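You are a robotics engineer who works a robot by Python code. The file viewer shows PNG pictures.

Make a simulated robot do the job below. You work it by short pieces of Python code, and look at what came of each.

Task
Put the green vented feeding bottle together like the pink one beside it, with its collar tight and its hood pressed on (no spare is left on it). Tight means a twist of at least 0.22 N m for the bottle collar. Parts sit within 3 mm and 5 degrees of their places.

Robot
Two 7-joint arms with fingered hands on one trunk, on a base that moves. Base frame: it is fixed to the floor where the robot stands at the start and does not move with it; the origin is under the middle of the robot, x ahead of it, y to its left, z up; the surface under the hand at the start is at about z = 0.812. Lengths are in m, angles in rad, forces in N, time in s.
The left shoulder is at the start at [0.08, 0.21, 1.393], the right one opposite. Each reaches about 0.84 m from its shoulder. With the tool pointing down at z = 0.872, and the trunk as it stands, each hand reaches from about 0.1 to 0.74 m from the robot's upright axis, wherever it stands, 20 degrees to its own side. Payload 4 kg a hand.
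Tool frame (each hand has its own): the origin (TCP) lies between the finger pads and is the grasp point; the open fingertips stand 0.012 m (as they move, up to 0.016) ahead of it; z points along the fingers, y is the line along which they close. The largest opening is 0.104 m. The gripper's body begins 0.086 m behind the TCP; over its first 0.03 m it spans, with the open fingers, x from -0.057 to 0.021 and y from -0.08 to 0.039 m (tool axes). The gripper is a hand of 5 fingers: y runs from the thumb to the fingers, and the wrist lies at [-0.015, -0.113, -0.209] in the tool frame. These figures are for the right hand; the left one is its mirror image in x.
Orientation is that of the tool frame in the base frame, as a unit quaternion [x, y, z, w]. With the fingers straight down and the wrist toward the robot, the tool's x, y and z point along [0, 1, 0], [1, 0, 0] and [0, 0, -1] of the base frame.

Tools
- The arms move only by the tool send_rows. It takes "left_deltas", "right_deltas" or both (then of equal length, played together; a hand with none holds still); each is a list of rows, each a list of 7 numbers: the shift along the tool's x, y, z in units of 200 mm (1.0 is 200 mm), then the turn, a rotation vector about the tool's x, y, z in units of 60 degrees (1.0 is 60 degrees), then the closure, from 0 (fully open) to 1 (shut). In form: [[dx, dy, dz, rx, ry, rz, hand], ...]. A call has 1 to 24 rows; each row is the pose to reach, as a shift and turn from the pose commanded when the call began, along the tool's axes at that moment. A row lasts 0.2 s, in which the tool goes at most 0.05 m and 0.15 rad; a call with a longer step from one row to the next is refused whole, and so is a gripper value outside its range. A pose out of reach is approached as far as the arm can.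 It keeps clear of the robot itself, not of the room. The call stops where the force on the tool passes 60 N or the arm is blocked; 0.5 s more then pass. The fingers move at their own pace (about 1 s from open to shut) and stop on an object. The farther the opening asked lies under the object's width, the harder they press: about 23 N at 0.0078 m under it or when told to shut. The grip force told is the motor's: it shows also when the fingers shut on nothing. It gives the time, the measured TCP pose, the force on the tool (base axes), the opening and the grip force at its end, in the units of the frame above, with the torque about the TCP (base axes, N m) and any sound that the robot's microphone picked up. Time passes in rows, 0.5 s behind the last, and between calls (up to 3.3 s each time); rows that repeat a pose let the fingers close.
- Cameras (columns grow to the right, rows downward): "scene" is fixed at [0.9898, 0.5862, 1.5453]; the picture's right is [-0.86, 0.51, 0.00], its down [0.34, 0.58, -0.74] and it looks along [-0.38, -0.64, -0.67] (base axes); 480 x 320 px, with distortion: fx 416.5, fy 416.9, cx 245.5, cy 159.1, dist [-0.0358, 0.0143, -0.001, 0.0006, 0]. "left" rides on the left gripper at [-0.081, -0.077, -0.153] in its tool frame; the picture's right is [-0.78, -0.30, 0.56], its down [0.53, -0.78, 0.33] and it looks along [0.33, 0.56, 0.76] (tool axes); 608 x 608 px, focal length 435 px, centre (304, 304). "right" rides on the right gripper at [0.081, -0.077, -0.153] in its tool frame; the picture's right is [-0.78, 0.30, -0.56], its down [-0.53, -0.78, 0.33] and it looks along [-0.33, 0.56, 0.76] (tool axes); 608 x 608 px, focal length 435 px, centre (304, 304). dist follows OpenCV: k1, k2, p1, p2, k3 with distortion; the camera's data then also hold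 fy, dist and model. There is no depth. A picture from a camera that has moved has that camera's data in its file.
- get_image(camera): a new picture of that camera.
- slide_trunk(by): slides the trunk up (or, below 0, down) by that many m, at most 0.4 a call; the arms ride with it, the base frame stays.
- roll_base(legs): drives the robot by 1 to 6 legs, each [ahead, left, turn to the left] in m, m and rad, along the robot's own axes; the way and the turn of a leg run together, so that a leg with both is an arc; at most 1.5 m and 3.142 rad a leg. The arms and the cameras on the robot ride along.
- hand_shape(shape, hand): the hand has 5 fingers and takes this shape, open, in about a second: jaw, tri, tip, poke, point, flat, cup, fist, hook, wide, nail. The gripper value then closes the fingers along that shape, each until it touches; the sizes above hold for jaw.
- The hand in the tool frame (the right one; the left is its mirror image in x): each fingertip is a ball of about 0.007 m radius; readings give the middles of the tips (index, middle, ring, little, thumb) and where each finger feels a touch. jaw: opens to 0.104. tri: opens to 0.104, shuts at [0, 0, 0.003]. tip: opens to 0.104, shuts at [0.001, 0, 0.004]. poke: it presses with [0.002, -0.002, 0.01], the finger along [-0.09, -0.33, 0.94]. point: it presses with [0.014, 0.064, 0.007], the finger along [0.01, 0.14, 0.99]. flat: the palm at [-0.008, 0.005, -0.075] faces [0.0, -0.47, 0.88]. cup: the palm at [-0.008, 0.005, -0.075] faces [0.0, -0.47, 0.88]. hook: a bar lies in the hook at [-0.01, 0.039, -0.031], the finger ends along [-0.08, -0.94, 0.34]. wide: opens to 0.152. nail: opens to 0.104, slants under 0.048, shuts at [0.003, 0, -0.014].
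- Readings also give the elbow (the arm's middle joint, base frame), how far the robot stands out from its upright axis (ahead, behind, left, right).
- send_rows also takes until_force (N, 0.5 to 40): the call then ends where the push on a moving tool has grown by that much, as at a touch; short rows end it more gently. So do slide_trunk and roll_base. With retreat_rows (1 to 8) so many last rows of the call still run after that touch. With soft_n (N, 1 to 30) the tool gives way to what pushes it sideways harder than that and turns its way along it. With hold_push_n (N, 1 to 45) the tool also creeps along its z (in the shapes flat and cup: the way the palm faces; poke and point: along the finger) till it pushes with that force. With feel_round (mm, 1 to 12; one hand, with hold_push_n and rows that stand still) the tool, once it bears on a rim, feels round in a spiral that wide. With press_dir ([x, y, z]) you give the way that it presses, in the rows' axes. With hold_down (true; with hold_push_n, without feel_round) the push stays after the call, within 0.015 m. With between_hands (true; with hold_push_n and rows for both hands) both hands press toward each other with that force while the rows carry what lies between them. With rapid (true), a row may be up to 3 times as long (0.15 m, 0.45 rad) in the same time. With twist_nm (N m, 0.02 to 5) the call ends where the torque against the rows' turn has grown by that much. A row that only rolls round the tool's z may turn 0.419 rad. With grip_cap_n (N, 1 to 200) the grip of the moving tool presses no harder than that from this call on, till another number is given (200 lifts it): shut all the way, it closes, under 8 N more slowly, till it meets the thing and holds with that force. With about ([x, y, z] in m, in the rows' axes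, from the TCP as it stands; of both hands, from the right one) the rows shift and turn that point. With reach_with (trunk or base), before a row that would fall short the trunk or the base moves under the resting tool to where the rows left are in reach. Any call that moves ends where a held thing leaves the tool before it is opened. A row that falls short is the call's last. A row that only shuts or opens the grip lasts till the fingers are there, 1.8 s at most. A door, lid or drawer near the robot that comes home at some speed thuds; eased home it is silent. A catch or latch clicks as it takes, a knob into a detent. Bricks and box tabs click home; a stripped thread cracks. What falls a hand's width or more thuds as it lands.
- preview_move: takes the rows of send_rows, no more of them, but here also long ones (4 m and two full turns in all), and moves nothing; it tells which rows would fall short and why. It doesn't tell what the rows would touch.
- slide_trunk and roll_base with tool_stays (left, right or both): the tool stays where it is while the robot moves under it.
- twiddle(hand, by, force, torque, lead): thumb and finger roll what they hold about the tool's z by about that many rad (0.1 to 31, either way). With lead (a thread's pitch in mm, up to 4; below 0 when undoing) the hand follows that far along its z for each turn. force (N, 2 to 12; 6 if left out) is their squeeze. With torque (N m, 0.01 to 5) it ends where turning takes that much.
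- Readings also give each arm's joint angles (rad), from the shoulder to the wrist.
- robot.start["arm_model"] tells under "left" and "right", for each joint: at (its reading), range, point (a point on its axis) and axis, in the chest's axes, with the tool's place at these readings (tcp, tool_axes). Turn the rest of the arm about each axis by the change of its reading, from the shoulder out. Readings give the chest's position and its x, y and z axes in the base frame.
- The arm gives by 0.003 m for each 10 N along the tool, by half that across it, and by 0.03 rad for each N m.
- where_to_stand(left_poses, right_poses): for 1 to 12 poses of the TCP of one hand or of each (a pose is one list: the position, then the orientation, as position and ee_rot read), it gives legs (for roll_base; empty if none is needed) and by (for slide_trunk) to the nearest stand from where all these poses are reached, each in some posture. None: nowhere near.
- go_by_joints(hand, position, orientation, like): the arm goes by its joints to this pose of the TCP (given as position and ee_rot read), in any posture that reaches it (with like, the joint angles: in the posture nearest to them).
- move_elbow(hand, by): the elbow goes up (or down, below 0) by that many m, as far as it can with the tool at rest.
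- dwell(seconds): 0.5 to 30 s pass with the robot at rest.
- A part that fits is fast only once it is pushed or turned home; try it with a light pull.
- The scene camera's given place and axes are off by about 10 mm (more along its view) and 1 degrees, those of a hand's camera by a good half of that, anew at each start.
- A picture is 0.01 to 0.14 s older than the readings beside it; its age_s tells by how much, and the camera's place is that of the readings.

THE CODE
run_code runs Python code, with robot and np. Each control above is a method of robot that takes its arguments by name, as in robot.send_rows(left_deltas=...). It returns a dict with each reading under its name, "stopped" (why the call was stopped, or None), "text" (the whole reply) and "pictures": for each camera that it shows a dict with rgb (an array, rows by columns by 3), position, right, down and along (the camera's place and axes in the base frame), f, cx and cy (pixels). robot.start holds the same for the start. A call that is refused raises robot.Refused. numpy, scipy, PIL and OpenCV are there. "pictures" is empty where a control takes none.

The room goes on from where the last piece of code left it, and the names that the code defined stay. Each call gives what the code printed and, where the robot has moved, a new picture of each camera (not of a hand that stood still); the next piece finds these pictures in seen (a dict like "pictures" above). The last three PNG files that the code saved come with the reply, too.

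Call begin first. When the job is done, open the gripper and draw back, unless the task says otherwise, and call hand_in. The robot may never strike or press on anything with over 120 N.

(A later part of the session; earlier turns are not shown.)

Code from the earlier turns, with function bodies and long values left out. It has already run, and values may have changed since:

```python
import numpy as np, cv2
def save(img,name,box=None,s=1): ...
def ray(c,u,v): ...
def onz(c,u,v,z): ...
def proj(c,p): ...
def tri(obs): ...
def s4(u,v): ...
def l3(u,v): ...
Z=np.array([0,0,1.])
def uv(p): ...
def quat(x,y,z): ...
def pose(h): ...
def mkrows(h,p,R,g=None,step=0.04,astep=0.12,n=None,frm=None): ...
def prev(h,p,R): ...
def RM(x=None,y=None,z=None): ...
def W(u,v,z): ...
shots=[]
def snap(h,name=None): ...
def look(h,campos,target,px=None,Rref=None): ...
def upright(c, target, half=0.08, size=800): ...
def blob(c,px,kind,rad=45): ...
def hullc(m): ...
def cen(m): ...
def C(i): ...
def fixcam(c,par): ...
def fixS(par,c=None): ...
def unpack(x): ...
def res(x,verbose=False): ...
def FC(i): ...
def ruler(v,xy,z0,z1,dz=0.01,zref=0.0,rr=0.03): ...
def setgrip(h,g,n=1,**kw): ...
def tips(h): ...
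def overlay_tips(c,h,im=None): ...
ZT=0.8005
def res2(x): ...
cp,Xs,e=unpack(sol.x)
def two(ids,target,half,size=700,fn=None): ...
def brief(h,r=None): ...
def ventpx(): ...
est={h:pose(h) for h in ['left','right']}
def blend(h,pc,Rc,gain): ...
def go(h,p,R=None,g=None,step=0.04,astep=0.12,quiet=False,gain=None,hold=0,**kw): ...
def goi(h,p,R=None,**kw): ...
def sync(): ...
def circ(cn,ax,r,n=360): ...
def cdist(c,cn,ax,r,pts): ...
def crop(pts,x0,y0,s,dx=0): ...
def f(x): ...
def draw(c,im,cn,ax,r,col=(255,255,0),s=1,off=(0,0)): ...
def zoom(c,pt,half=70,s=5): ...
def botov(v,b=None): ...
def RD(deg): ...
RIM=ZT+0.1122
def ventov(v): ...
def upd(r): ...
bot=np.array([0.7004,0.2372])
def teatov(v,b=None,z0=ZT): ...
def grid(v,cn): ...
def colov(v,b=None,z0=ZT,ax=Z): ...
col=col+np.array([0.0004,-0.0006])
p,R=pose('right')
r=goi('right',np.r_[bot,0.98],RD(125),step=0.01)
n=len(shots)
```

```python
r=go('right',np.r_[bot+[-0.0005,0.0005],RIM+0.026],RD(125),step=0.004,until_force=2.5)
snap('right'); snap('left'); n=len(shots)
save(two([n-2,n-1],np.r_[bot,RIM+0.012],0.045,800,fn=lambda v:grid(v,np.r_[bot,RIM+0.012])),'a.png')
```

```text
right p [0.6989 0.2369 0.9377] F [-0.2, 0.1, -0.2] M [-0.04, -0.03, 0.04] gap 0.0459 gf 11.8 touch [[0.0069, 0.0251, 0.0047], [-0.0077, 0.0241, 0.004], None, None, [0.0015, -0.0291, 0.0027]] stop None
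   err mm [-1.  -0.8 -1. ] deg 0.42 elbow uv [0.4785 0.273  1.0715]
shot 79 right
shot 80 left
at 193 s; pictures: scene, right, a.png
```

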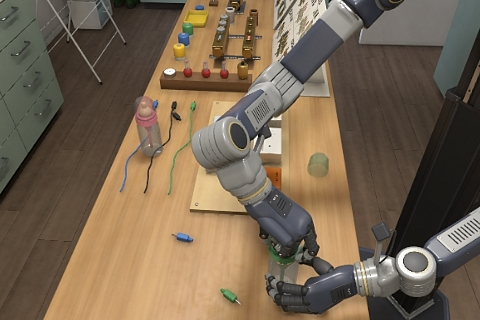

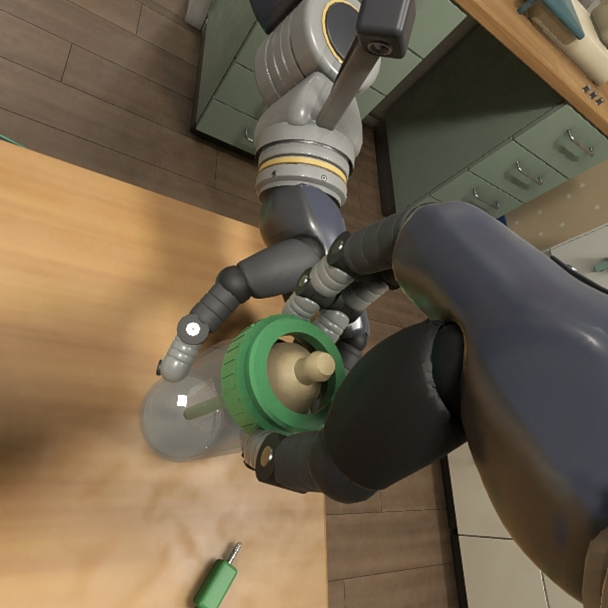

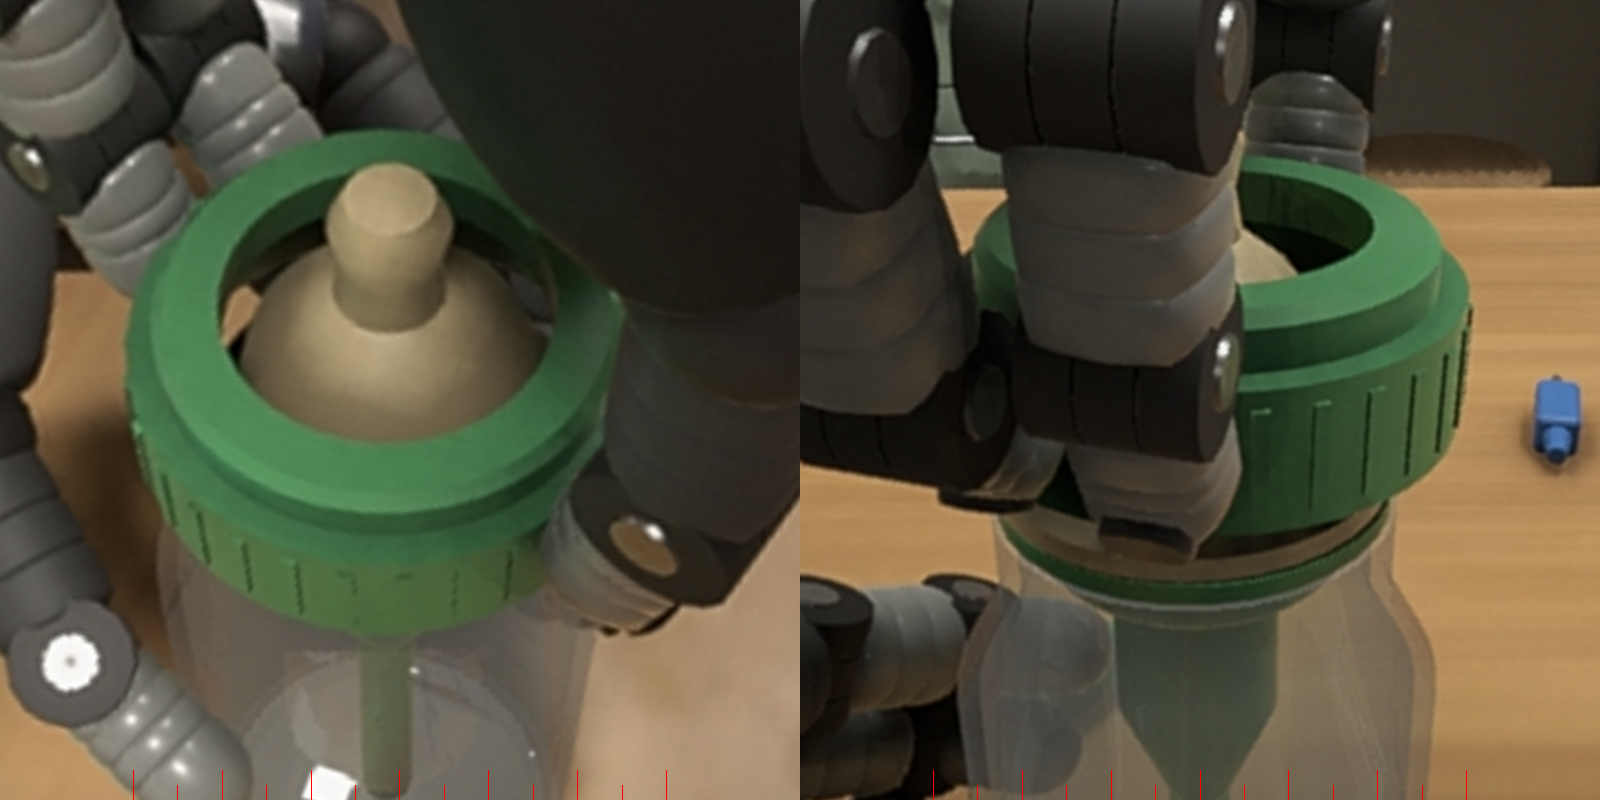

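```python
p,R=est['right']
pc=p[:2]+[0.0003,0.0017]
r=go('right',np.r_[pc,RIM+0.0235],R,step=0.002,gain=0.05)
r=go('right',np.r_[pc,RIM+0.003],R,step=0.001,until_force=3,gain=0.05); print(pose('right')[0][2]-RIM); brief('left')
snap('right'); snap('left'); n=len(shots)
save(two([n-2,n-1],np.r_[bot,RIM+0.012],0.045,800,fn=lambda v:grid(v,np.r_[bot,RIM+0.012])),'a.png')
```

```text
right p [0.6994 0.2385 0.9364] F [0.3, -0.4, -0.4] M [0.0, 0.02, 0.03] gap 0.046 gf 11.9 touch [[0.0069, 0.0253, 0.0041], [-0.008, 0.0241, 0.0036], None, None, [0.0017, -0.029, 0.0037]] stop None
   err mm [-0.45 -0.62  0.2 ] deg 0.27 elbow uv [0.4785 0.2733 1.073 ]
right p [0.6993 0.2388 0.923 ] F [-0.1, -0.3, 1.4] M [-0.03, 0.0, -0.01] gap 0.0444 gf 12.0 touch [[0.0084, 0.024, 0.0053], [-0.0069, 0.0245, 0.0045], None, None, [0.0013, -0.0289, 0.0034]] stop stopped in row 16 (right hand): the force on the tool changed by as much as was asked; the commanded pose now lies on the row's line, as far along as the tool got
   err mm [-0.55 -0.32  7.3 ] deg 0.12 elbow uv [0.479  0.272  1.0696]
0.010300000000000087
left p [0.7011 0.2353 0.8672] F [-0.4, 0.9, 1.0] M [-0.01, -0.01, 0.01] gap 0.0475 gf 16.2 touch [[-0.0058, 0.0244, 0.0023], [0.0117, 0.0266, 0.003], [0.0269, 0.0262, 0.0023], None, [0.0008, -0.0297, -0.001]] stop stopped in row 16 (right hand): the force on the tool changed by as much as was asked; the commanded pose now lies on the row's line, as far along as the tool got
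shot 81 right
shot 82 left
at 197 s; pictures: scene, right, a.png
```

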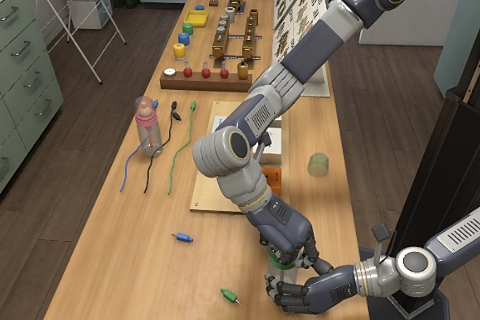

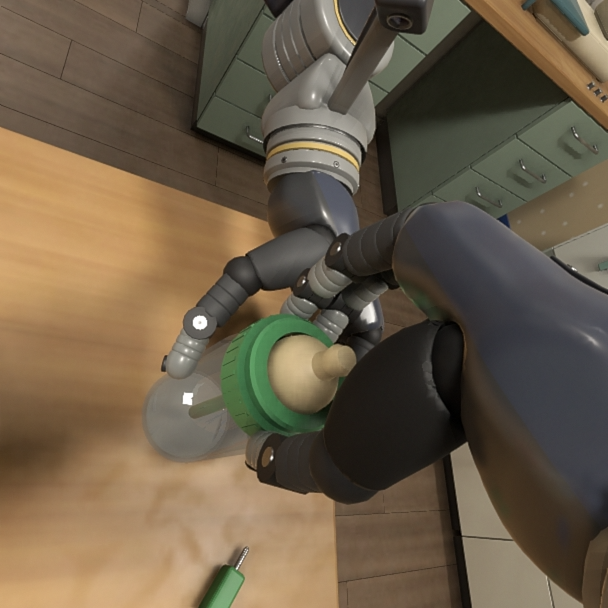

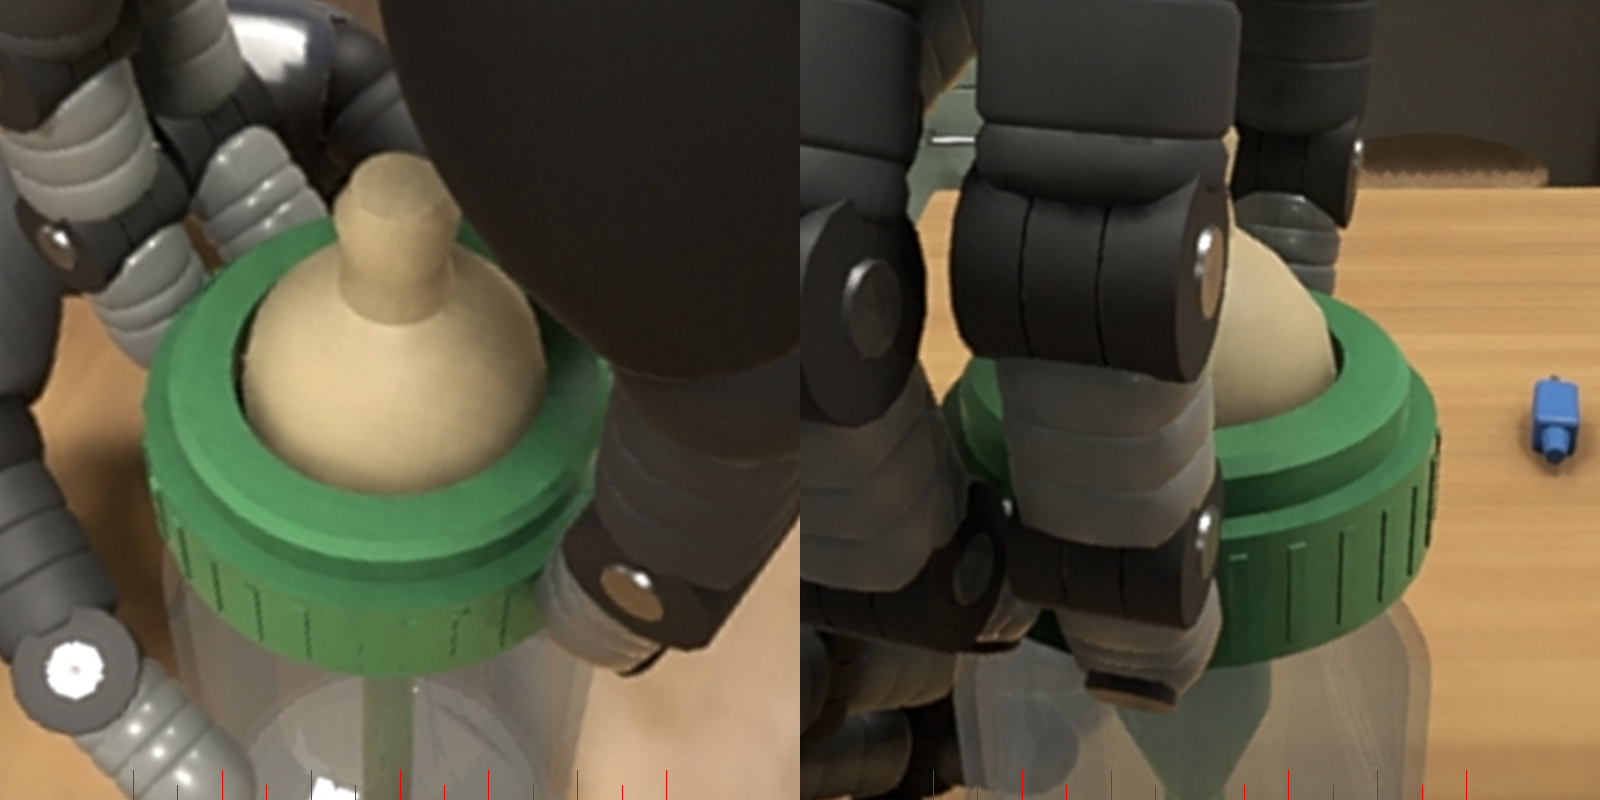

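```python
def theta(): 
    y=pose('right')[1].apply([0,1,0]); return np.degrees(np.arctan2(y[1],y[0]))
cc=np.array([0.0,-0.001,0.0])
def stroke(deg,tw=0.25,push=3,dstep=8,holdrows=0):
    n=int(np.ceil(abs(deg)/dstep)); t0=theta()
    rows=[[0,0,0,0,0,deg*k/n/60,1.0] for k in range(1,n+1)]; rows+=[rows[-1]]*holdrows
    kw={}
    if push: kw['hold_push_n']=push
    if tw: kw['twist_nm']=tw
    r=upd(robot.send_rows(right_deltas=rows,about=list(cc),**kw))
    est['right']=pose('right')
    print('turned %.1f -> theta %.1f  z-RIM %.1f mm'%(t0-theta(),theta(),(pose('right')[0][2]-RIM)*1000)); brief('right'); brief('left')
    return r
r=stroke(80)
print(r['text'].split('\n')[-3:])
snap('right'); snap('left'); n=len(shots)
save(two([n-2,n-1],np.r_[bot,RIM+0.012],0.045,800,fn=lambda v:grid(v,np.r_[bot,RIM+0.012])),'a.png')
```

```text
turned 80.3 -> theta 44.7  z-RIM 10.8 mm
right p [0.7023 0.2383 0.9235] F [-1.5, -2.3, 3.0] M [-0.09, 0.12, 0.01] gap 0.0444 gf 11.6 touch [[0.0083, 0.0245, 0.0049], [-0.0079, 0.0227, 0.0044], None, None, [-0.0001, -0.0289, 0.0027]] stop None
left p [0.7017 0.2347 0.8671] F [1.0, 0.8, 0.9] M [0.0, -0.02, -0.03] gap 0.0475 gf 15.5 touch [[-0.006, 0.0262, 0.0033], [0.0116, 0.0274, 0.0029], [0.0269, 0.0263, 0.0003], None, [0.0008, -0.0298, -0.0018]] stop None
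['stands out: [0.513, 0.27, 0.277, 0.298]', 'chest position: [0.2506, 0.1966, 1.2716]', 'chest axes: [[1.0, -0.0034, -0.0014], [0.0034, 1.0, -0.0002], [0.0014, 0.0002, 1.0]]']
shot 83 right
shot 84 left
at 200 s; pictures: scene, right, a.png
```

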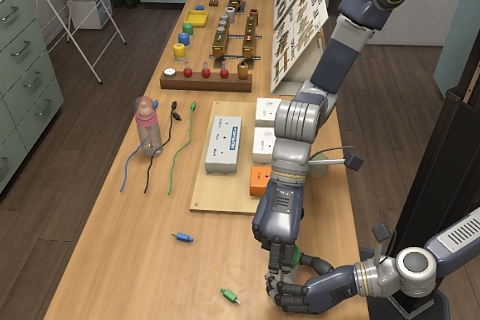

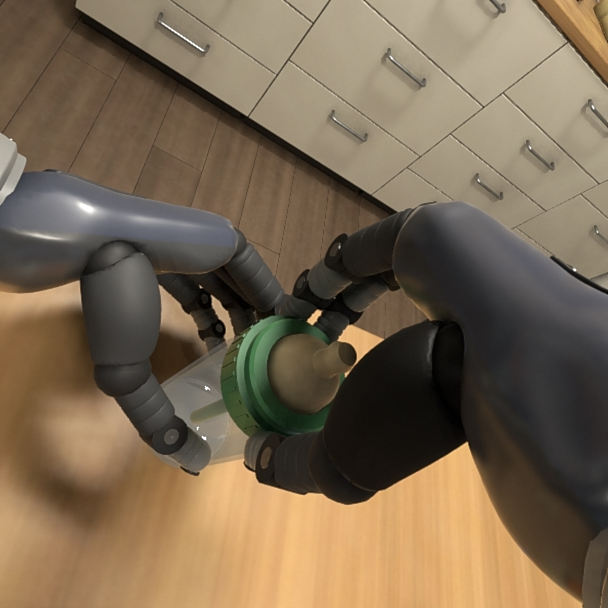

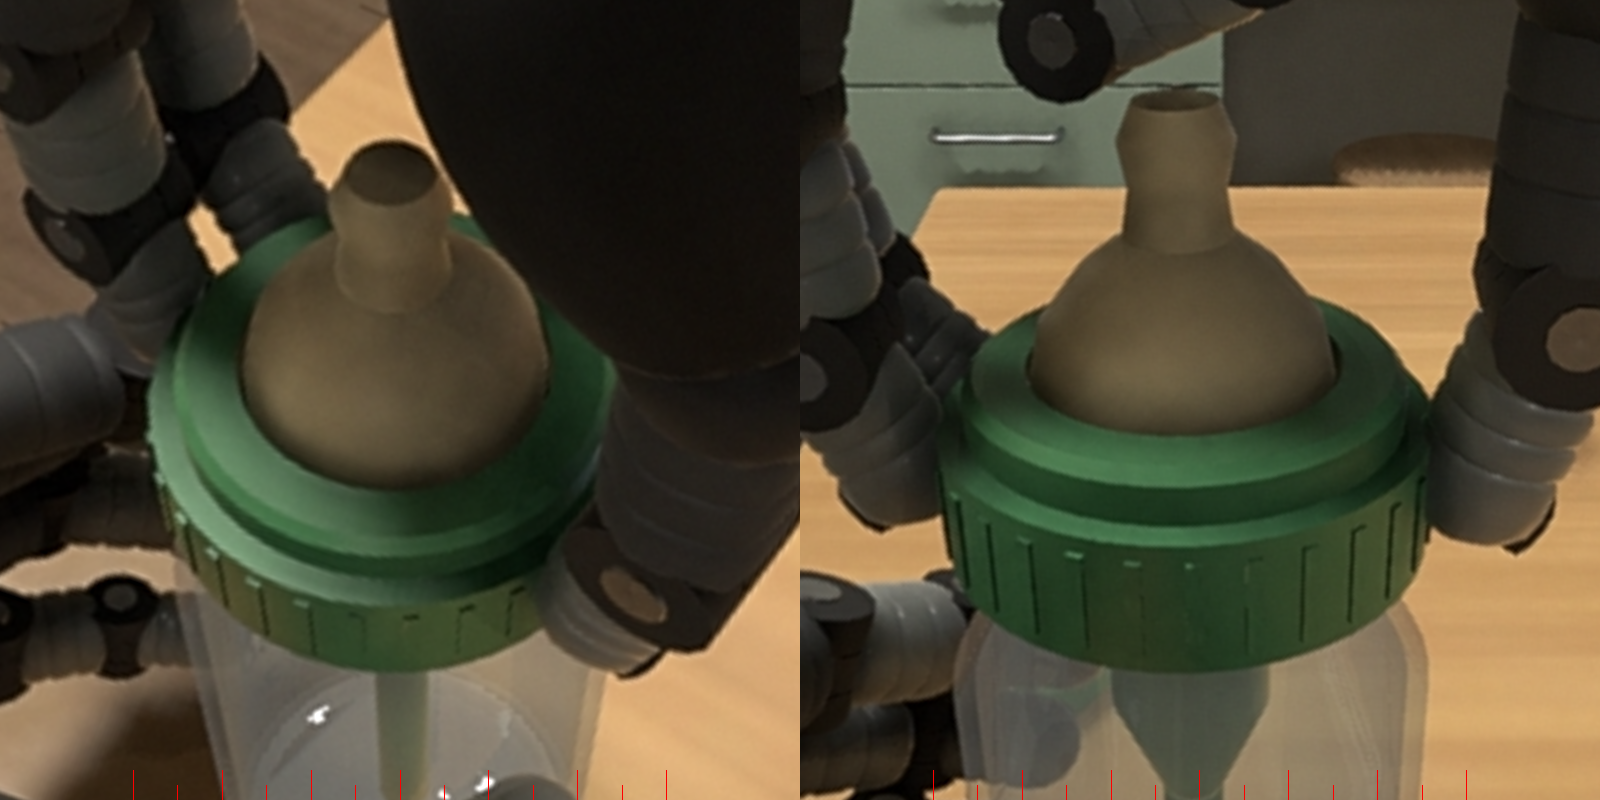

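```python
cref=FC(84)
def leftview(half=0.045,size=800):
    r=robot.get_image(camera='left'); c=dict(cref); c['rgb']=r['pictures']['left']['rgb']
    return upright(c,np.r_[bot,RIM+0.012],half,size)
def greenmask(im):
    hsv=cv2.cvtColor(im,cv2.COLOR_RGB2HSV).astype(int)
    return (hsv[...,0]>42)&(hsv[...,0]<85)&(hsv[...,1]>100)
def collar_low(v):
    m=greenmask(v['rgb']); out=[]
    for x in [270,300,500,530]:
        ys=np.nonzero(m[500:780,x])[0]; out.append(500+ys.max() if len(ys) else -1)
    return out
print(collar_low(leftview()))
ctr=np.array([0.7005,0.2374])
def regrip(th=135,cap=12,dz=0.0):
    r=setgrip('right',0.35,2)
    z=est['right'][0][2]+dz
    R=RD(th); p=np.r_[ctr,z]-R.apply(cc)
    r=go('right',p,R,astep=0.14,quiet=True)
    if r['stopped']: brief('right'); return r
    r=go('right',p,R,quiet=True)
    r=setgrip('right',1.0,4,grip_cap_n=cap); brief('right'); est['right']=pose('right')
    return r
r=regrip(135)
r=stroke(90)
v=leftview(); print(collar_low(v)); save(v['rgb'],'a.png')
```

```text
[np.int64(654), np.int64(660), np.int64(651), np.int64(637)]
right p [0.7006 0.2375 0.9225] F [0.3, -0.1, 0.7] M [-0.01, 0.03, 0.03] gap 0.0463 gf 12.0 touch [[0.0066, 0.0258, 0.0039], [-0.0079, 0.025, 0.0035], None, None, [0.0007, -0.0266, 0.0029]] stop None
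turned 90.1 -> theta 44.9  z-RIM 9.3 mm
right p [0.7004 0.2373 0.922 ] F [-0.5, -1.1, 2.8] M [-0.04, 0.09, 0.04] gap 0.0457 gf 11.9 touch [[0.008, 0.0255, 0.0038], [-0.008, 0.0236, 0.004], None, None, [0.0006, -0.028, 0.0026]] stop None
left p [0.7015 0.2345 0.8672] F [0.7, 2.3, 1.0] M [0.05, -0.01, -0.02] gap 0.0466 gf 16.1 touch [[-0.0059, 0.0247, 0.0024], [0.012, 0.0265, 0.0021], [0.0273, 0.0261, 0.001], None, [0.0014, -0.0304, -0.0005]] stop None
[np.int64(662), np.int64(670), np.int64(660), np.int64(647)]
at 211 s; pictures: scene, a.png
```

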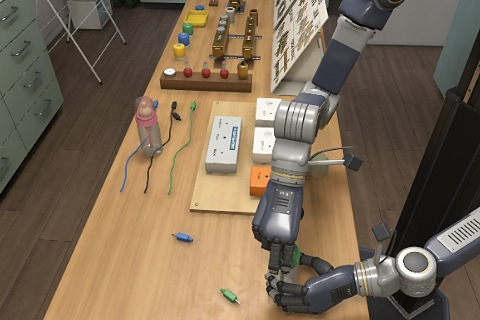

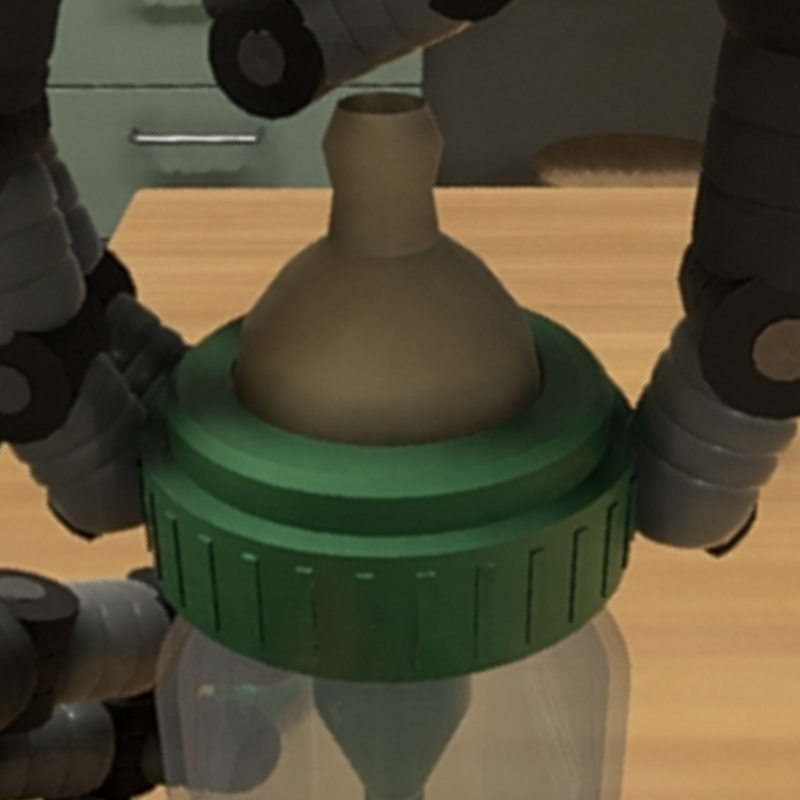

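```python
ims=[]
for k in range(4):
    r=regrip(135,cap=16,dz=-0.0005)
    if r['stopped']: break
    r=stroke(90,tw=0.18,dstep=5)
    v=leftview(); print(k,[int(a) for a in collar_low(v)]); ims.append(v['rgb'])
    if r['stopped'] or abs(r['right_moment'][2])>0.15: break
save(np.hstack(ims[-2:]),'a.png')
```

```text
right p [0.699  0.2377 0.92  ] F [0.1, 0.1, 0.5] M [0.01, -0.04, -0.03] gap 0.0462 gf 16.0 touch [[0.0071, 0.0256, 0.0045], [-0.0078, 0.026, 0.0039], None, None, [0.0009, -0.0275, 0.003]] stop None
turned 90.0 -> theta 45.0  z-RIM 5.7 mm
right p [0.6989 0.2366 0.9184] F [-2.1, -1.8, 0.7] M [-0.13, 0.07, 0.06] gap 0.0455 gf 16.3 touch [[0.0088, 0.0243, 0.0042], [-0.0069, 0.0252, 0.0037], None, None, [0.0012, -0.0279, 0.0029]] stop None
left p [0.7009 0.2328 0.8668] F [1.8, 1.3, 0.4] M [0.05, 0.02, -0.03] gap 0.0474 gf 16.1 touch [[-0.0062, 0.0252, 0.0032], [0.0106, 0.0261, 0.003], [0.0272, 0.0249, 0.0003], None, [0.0009, -0.03, -0.0016]] stop None
0 [666, 675, 664, 651]
right p [0.7009 0.2393 0.9195] F [0.7, -0.1, 0.0] M [0.03, 0.02, 0.0] gap 0.0458 gf 15.6 touch [[0.0073, 0.0269, 0.0038], [-0.0072, 0.0254, 0.0043], None, None, [0.0015, -0.0279, 0.0032]] stop None
turned 89.6 -> theta 45.3  z-RIM 4.9 mm
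right p [0.702  0.2374 0.9176] F [-1.2, -3.7, 2.7] M [-0.13, 0.13, 0.07] gap 0.0454 gf 16.5 touch [[0.0082, 0.0256, 0.004], [-0.0081, 0.0236, 0.0033], None, None, [0.0005, -0.028, 0.0035]] stop None
left p [0.7015 0.2342 0.8674] F [2.1, 3.2, -0.2] M [0.02, -0.02, -0.06] gap 0.0471 gf 16.1 touch [[-0.0061, 0.0248, 0.0018], [0.0113, 0.0269, 0.0025], [0.027, 0.026, 0.0012], None, [0.0012, -0.0288, -0.0001]] stop None
1 [679, 686, 669, 655]
right p [0.7002 0.2374 0.9164] F [0.6, 0.2, 0.2] M [-0.01, 0.01, 0.03] gap 0.0462 gf 15.8 touch [[0.0079, 0.0277, 0.0037], [-0.0085, 0.0263, 0.004], None, None, [0.001, -0.0255, 0.0028]] stop None
turned 89.8 -> theta 45.0  z-RIM 3.9 mm
right p [0.7005 0.2376 0.9166] F [-2.6, -2.4, 2.8] M [-0.13, 0.14, 0.03] gap 0.0454 gf 15.8 touch [[0.0084, 0.025, 0.0043], [-0.0068, 0.0257, 0.0041], None, None, [0.0005, -0.0279, 0.003]] stop None
left p [0.7012 0.2342 0.8658] F [1.8, 2.1, 0.2] M [0.07, -0.08, -0.04] gap 0.047 gf 16.1 touch [[-0.0065, 0.0255, 0.0035], [0.0105, 0.0267, 0.0024], [0.0255, 0.0261, 0.0012], None, [0.0, -0.0281, 0.0003]] stop None
2 [680, 684, 672, 658]
right p [0.6992 0.2384 0.9146] F [-0.6, 0.7, 0.6] M [-0.02, -0.02, 0.05] gap 0.0464 gf 16.2 touch [[0.0086, 0.0262, 0.0038], [-0.0085, 0.0261, 0.0042], None, None, [0.0005, -0.0254, 0.0028]] stop None
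turned 90.2 -> theta 44.8  z-RIM 1.5 mm
right p [0.6999 0.238  0.9142] F [-4.3, -1.7, 4.6] M [-0.08, 0.03, 0.01] gap 0.0457 gf 15.7 touch [[0.0076, 0.0255, 0.005], [-0.0074, 0.024, 0.0046], None, None, [0.0006, -0.028, 0.0032]] stop None
left p [0.701  0.2334 0.8667] F [2.8, 1.4, 0.0] M [0.01, 0.01, -0.05] gap 0.047 gf 16.2 touch [[-0.0062, 0.0241, 0.0024], [0.011, 0.0265, 0.0035], [0.0272, 0.026, 0.0011], None, [0.0009, -0.0292, -0.0004]] stop None
3 [690, 695, 679, 661]
at 257 s; pictures: scene, right, a.png
```

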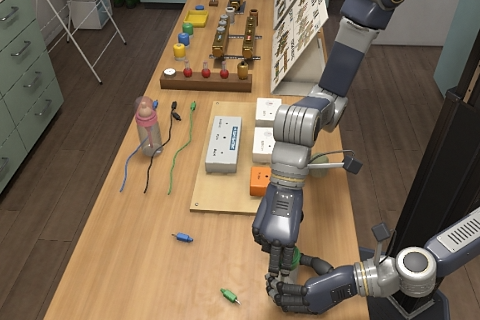

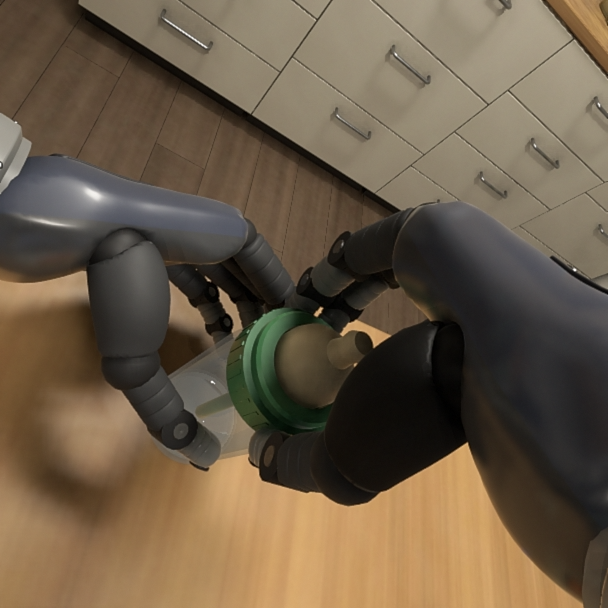

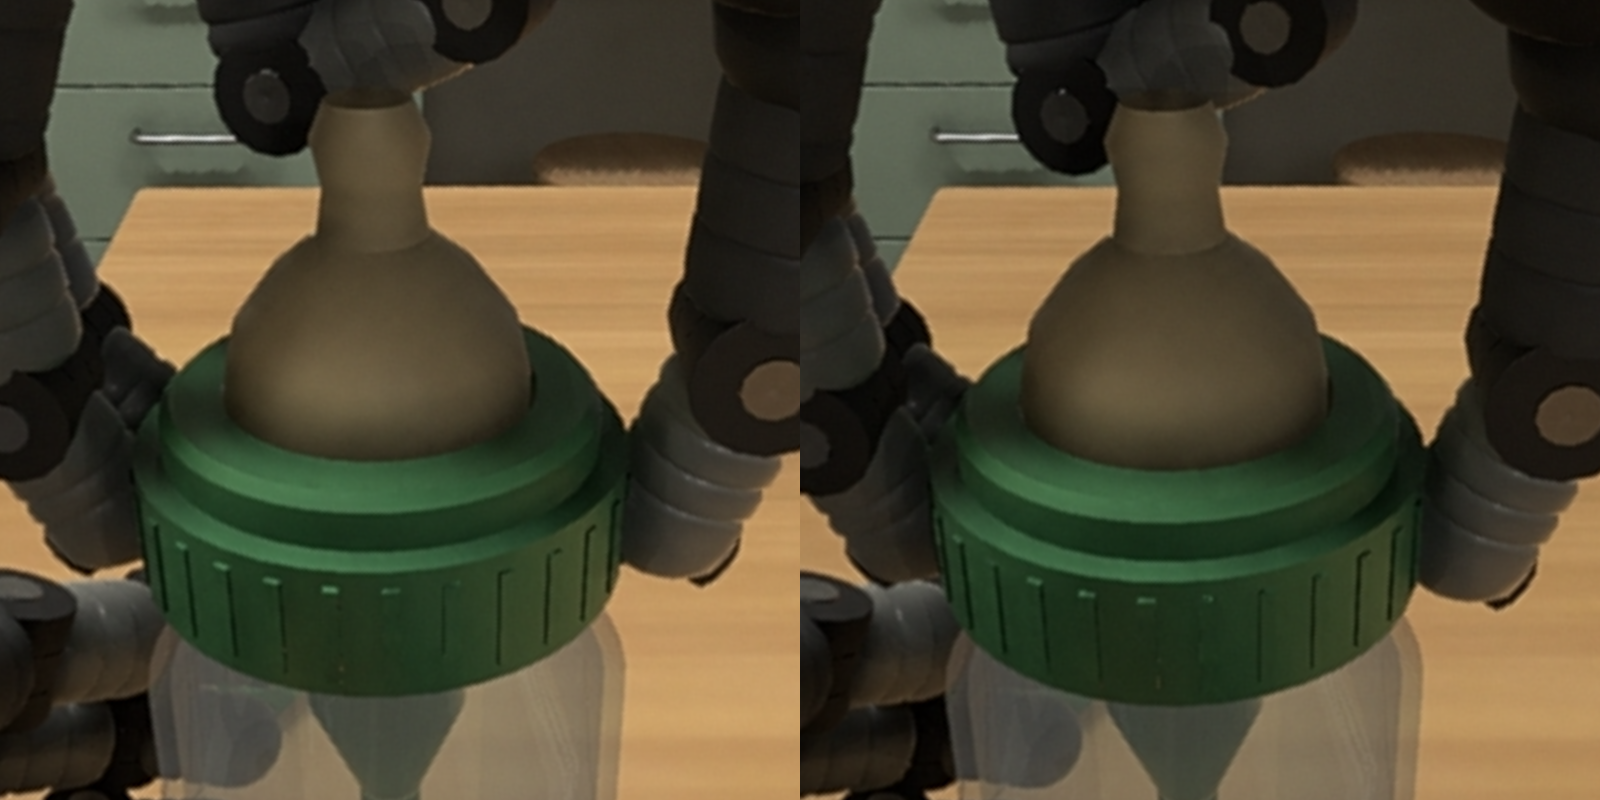

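```python
cc=np.array([0.0,0.0002,0.0]); ctr=np.array([0.6997,0.2382])
ims=[]
for k in range(3):
    zt=RIM+0.0048-0.0009*k
    r=regrip(135,cap=18,dz=zt-est['right'][0][2])
    if r['stopped']: break
    r=stroke(85,tw=0.18,dstep=5,push=2)
    v=leftview(); print(k,[int(a) for a in collar_low(v)]); ims.append(v['rgb'])
    if r['stopped'] or abs(r['right_moment'][2])>0.15: break
save(np.hstack(ims[-2:]),'a.png')
```

```text
right p [0.7005 0.239  0.9169] F [0.5, -0.2, 0.1] M [-0.05, -0.04, 0.02] gap 0.0452 gf 17.9 touch [[0.0078, 0.0266, 0.0042], [-0.0071, 0.0266, 0.0045], None, None, [0.0016, -0.026, 0.0029]] stop None
turned 84.8 -> theta 50.1  z-RIM 1.8 mm
right p [0.6991 0.2385 0.9145] F [-1.3, -3.2, 1.8] M [-0.13, 0.08, 0.06] gap 0.0449 gf 17.8 touch [[0.0079, 0.0268, 0.0037], [-0.0078, 0.0263, 0.0034], None, None, [0.0004, -0.0264, 0.0036]] stop None
left p [0.7003 0.2342 0.8677] F [1.3, 2.4, 0.5] M [0.07, -0.07, -0.07] gap 0.0464 gf 16.4 touch [[-0.0059, 0.0249, 0.0028], [0.012, 0.0259, 0.0024], [0.0264, 0.0265, 0.0006], None, [0.0007, -0.0288, -0.0003]] stop None
0 [703, 688, 692, 679]
right p [0.6993 0.2375 0.917 ] F [-0.8, 0.4, 0.4] M [-0.02, -0.01, 0.0] gap 0.0452 gf 17.7 touch [[0.0074, 0.0268, 0.0042], [-0.008, 0.0273, 0.0032], None, None, [-0.0009, -0.0263, 0.0031]] stop None
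turned 85.0 -> theta 50.0  z-RIM 4.0 mm
right p [0.6982 0.2372 0.9167] F [-3.6, -0.3, 1.6] M [-0.1, 0.11, 0.08] gap 0.0447 gf 18.8 touch [[0.008, 0.0262, 0.0039], [-0.0074, 0.0265, 0.0037], None, None, [-0.0009, -0.0258, 0.0024]] stop None
left p [0.7007 0.2333 0.8664] F [3.3, -0.4, 0.6] M [0.05, 0.01, -0.07] gap 0.0466 gf 16.2 touch [[-0.0056, 0.0244, 0.0033], [0.011, 0.0266, 0.0028], [0.0264, 0.0266, 0.0015], None, [0.0011, -0.0285, 0.0006]] stop None
1 [692, 698, 685, 670]
right p [0.6989 0.2384 0.9151] F [-1.2, 1.3, -0.1] M [0.05, 0.02, 0.03] gap 0.0444 gf 18.2 touch [[0.0076, 0.0266, 0.0041], [-0.0093, 0.0263, 0.0046], None, None, [-0.0005, -0.0255, 0.0026]] stop None
turned 22.2 -> theta 112.8  z-RIM 1.5 mm
right p [0.7004 0.2382 0.9142] F [-0.7, 0.1, 1.3] M [0.01, 0.0, 0.1] gap 0.044 gf 17.9 touch [[0.0078, 0.0265, 0.0037], [-0.0079, 0.0265, 0.0045], None, None, [0.0003, -0.0268, 0.0028]] stop stopped in row 5 (right hand): the torque grew by the amount asked; the commanded pose is now the measured one
left p [0.7001 0.2334 0.8665] F [0.0, -1.0, 2.6] M [0.06, -0.03, -0.13] gap 0.0462 gf 16.4 touch [[-0.0064, 0.0244, 0.003], [0.0114, 0.0257, 0.0025], [0.0269, 0.0258, 0.0013], None, [0.0012, -0.0291, 0.0012]] stop stopped in row 5 (right hand): the torque grew by the amount asked; the commanded pose is now the measured one
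2 [-1, -1, 695, 682]
at 289 s; pictures: scene, right, a.png
```

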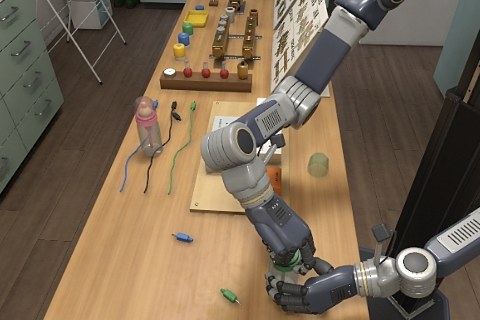

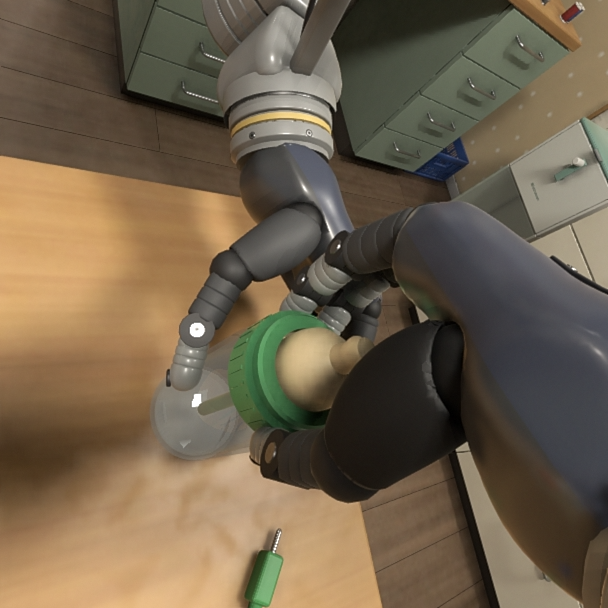

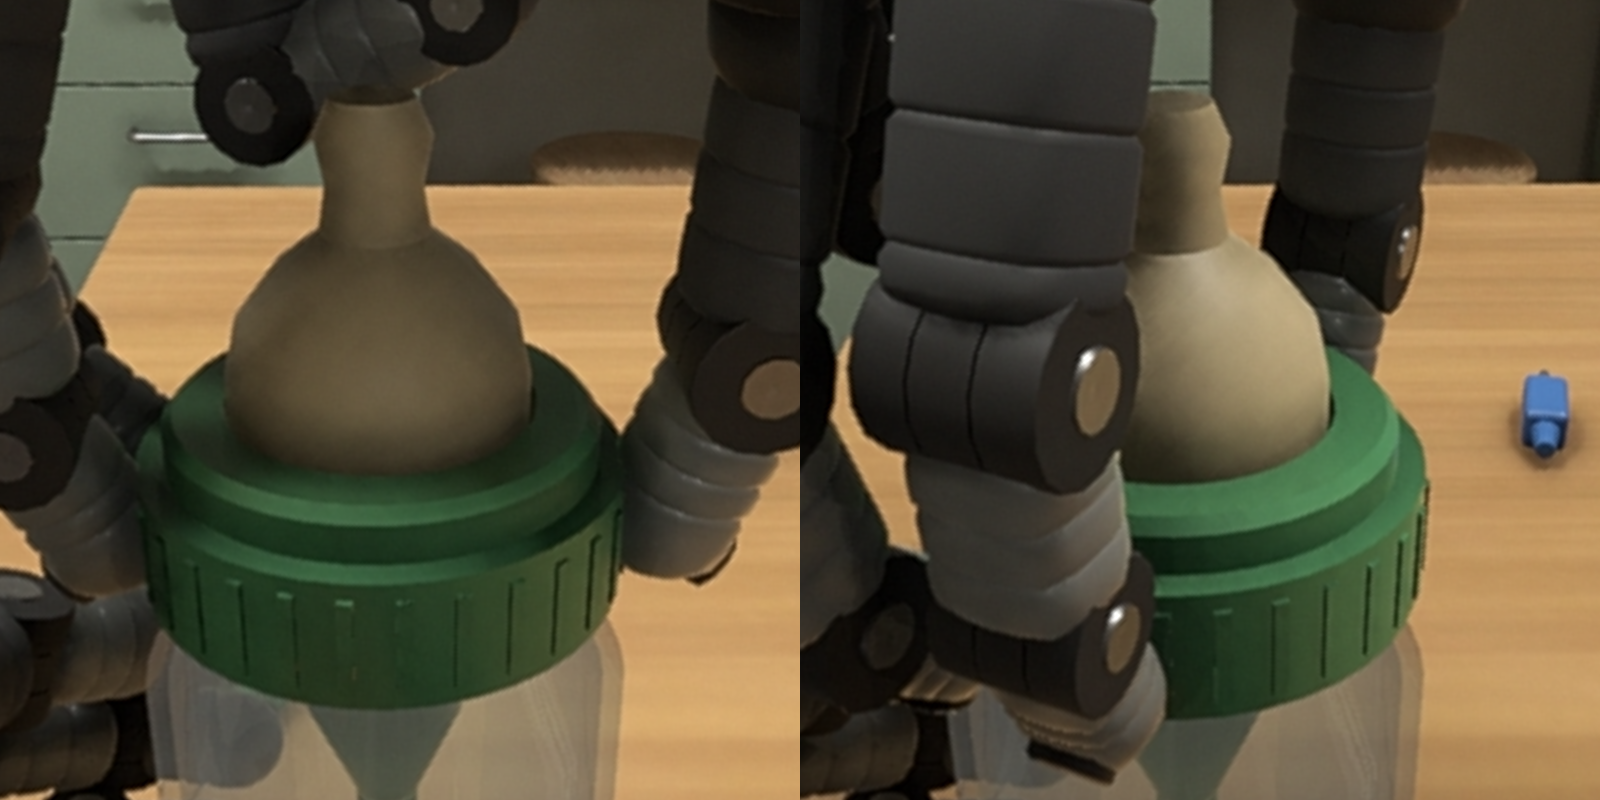

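```python
r=setgrip('left',1.0,3,grip_cap_n=22); r=setgrip('right',1.0,3,grip_cap_n=22)
def torq(n=3):
    a=[]
    for i in range(n):
        r=upd(robot.dwell(seconds=0.5)); a.append([r['right_moment'][2],r['left_moment'][2]])
    return np.mean(a,0)
print(torq())
for k in range(8):
    r=upd(robot.send_rows(right_deltas=[[0,0,0,0,0,d/60,1.0] for d in (1.5,3,3)],about=list(cc)))
    t=torq(2); print(k,'theta %.1f'%theta(),'Mz now',r['right_moment'][2],r['left_moment'][2],'then',t,'F',r['right_ft_force'],r['stopped'])
    if max(t[0],-t[1])>0.30 or r['stopped']: break
brief('right'); brief('left'); est['right']=pose('right')
v=leftview(); save(v['rgb'],'a.png')
```

```text
[ 0.2    -0.1967]
0 theta 110.0 Mz now 0.2 -0.21 then [ 0.235 -0.235] F [-1.3, 1.4, 1.3] None
1 theta 107.1 Mz now 0.26 -0.32 then [ 0.305 -0.265] F [-0.9, 0.6, 1.2] None
right p [0.6983 0.2378 0.9148] F [-0.5, -0.2, 1.1] M [-0.05, -0.04, 0.27] gap 0.0423 gf 22.1 touch [[0.0077, 0.0259, 0.004], [-0.008, 0.0262, 0.0038], None, None, [-0.0007, -0.027, 0.0024]] stop None
left p [0.7006 0.2329 0.8661] F [1.9, -0.3, 0.8] M [0.05, -0.04, -0.28] gap 0.0433 gf 22.1 touch [[-0.0064, 0.0249, 0.0037], [0.0111, 0.0261, 0.0031], [0.0267, 0.0255, 0.0009], None, [0.0003, -0.0284, 0.0011]] stop None
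at 295 s; pictures: scene, right, a.png
```

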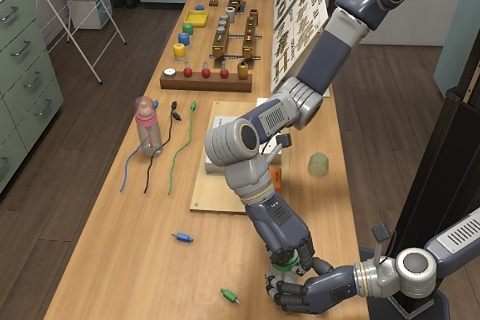

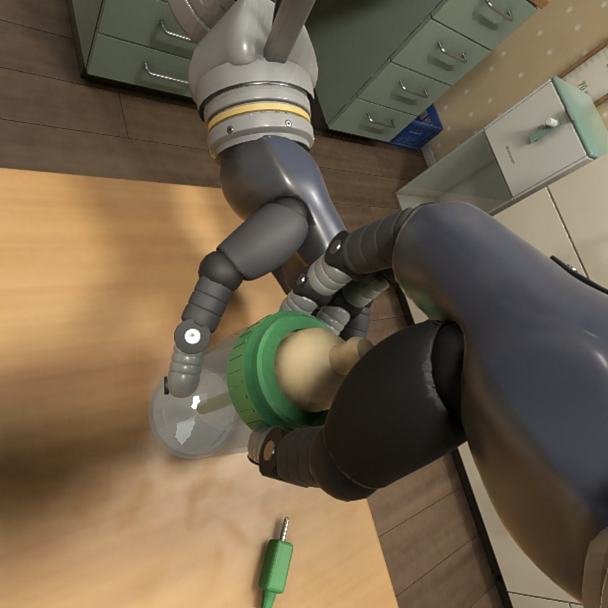

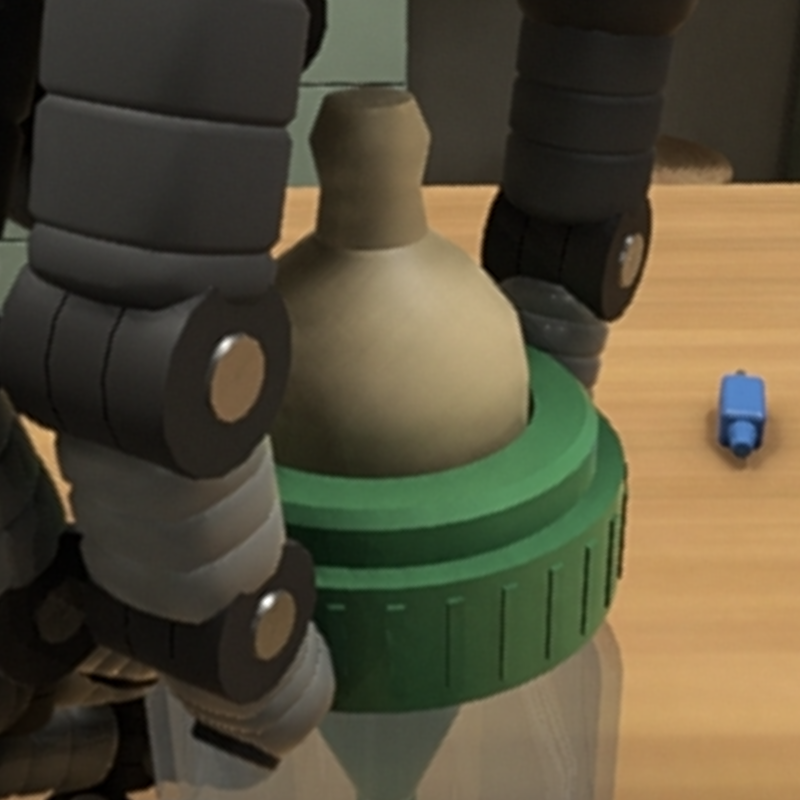

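```python
print(torq(5))
for k in range(3):
    r=upd(robot.send_rows(right_deltas=[[0,0,0,0,0,d/60,1.0] for d in (1.25,2.5,2.5)],about=list(cc)))
    t=torq(5); print(k,'theta %.1f'%theta(),t,r['right_ft_force'],r['stopped'])
    if (t[0]-t[1])/2>0.325: break
brief('right'); brief('left'); est['right']=pose('right')
```

```text
[ 0.272 -0.282]
0 theta 104.6 [ 0.304 -0.288] [-0.9, 0.0, 1.0] None
1 theta 102.4 [ 0.35  -0.334] [0.8, 1.1, 0.6] None
right p [0.6982 0.2376 0.9147] F [0.1, 0.9, 1.9] M [0.0, 0.01, 0.33] gap 0.0425 gf 22.6 touch [[0.0068, 0.0256, 0.0038], [-0.0077, 0.0259, 0.0051], None, None, [0.0004, -0.0273, 0.0033]] stop None
left p [0.7002 0.233  0.8667] F [0.0, -0.6, 1.2] M [0.02, -0.03, -0.33] gap 0.0431 gf 22.0 touch [[-0.0059, 0.0256, 0.0028], [0.0119, 0.026, 0.0031], [0.0275, 0.0264, 0.0014], None, [0.0016, -0.0294, 0.0006]] stop None
at 305 s; pictures: scene, right
```

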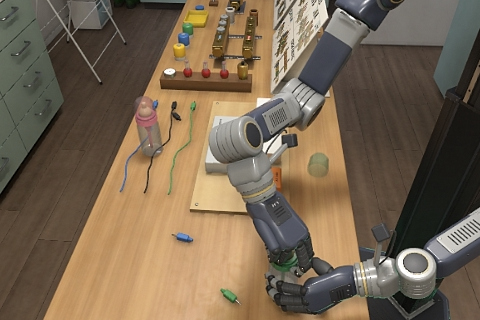

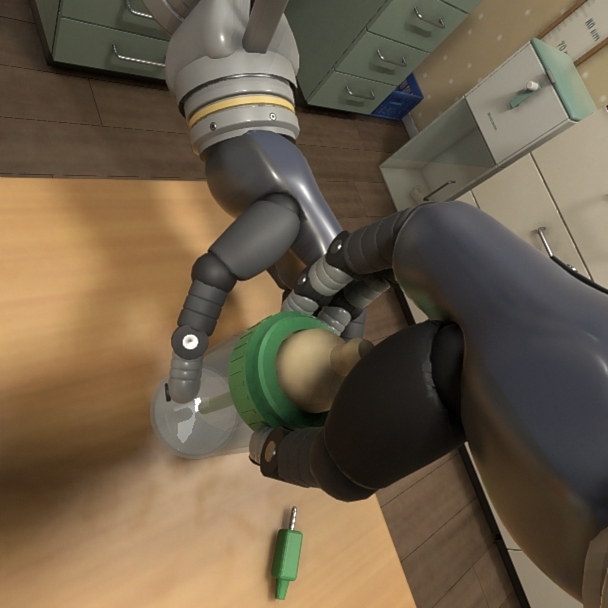

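```python
r=setgrip('right',0.3,2); brief('right'); brief('left'); est['right']=pose('right')
r=go('right',np.r_[ctr,1.0],step=0.01)
r=go('right',[0.64,0.13,1.0],RD(65),step=0.03)
snap('right'); snap('left'); snap('scene'); n=len(shots)
# pink position from its teat tip and vent tip
c4=FC(4)
pk,err=tri([(c4,267,173),(FC(2),485,538),(fixS(cp['scene']),143.3,103.5)]); print(pk,err)
pinkxy=pk[:2]
a=upright(c4,np.r_[pinkxy,ZT+0.12],0.06,700); b=upright(FC(n-2),np.r_[ctr,ZT+0.12],0.06,700); c_=upright(FC(n-3),np.r_[ctr,ZT+0.12],0.06,700)
def stack(v,xy):
    im=v['rgb'].copy()
    for z,rr in [(0.1025,0.0277),(0.124,0.0168),(0.1605,0.004)]: draw(v,im,np.r_[xy,ZT+z],Z,rr,(255,255,0))
    return im
save(np.hstack([stack(a,pinkxy),stack(b,ctr)]),'a.png')
```

```text
right p [0.6984 0.2382 0.9147] F [-0.6, -0.1, 0.0] M [0.01, 0.01, 0.01] gap 0.075 gf 0.1 touch None stop None
left p [0.7003 0.2333 0.8666] F [0.5, -0.6, 1.0] M [0.02, 0.0, -0.04] gap 0.0432 gf 21.7 touch [[-0.007, 0.0247, 0.003], [0.0109, 0.0263, 0.0027], [0.0272, 0.0247, 0.0014], None, [-0.0011, -0.0293, 0.0004]] stop None
right p [0.6989 0.2384 1.0005] F [0.6, -0.1, 0.0] M [-0.03, 0.0, -0.02] gap 0.0742 gf 0.0 touch None stop None
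   err mm [-0.8  0.2  0.5] deg 0.0 elbow uv [0.4529 0.277  1.0463]
right p [0.6403 0.1305 0.9994] F [0.2, -0.5, 0.1] M [-0.02, 0.0, -0.01] gap 0.0742 gf 0.0 touch None stop None
   err mm [ 0.3  0.5 -0.6] deg 0.34 elbow uv [0.3689 0.1872 0.9849]
shot 85 right
shot 86 left
shot 87 scene
[ 0.7711 -0.2894  0.9574] [0.001101915098408749, 0.0008011362574757071, 0.00031986764404829006]
at 310 s; pictures: scene, right, a.png
```

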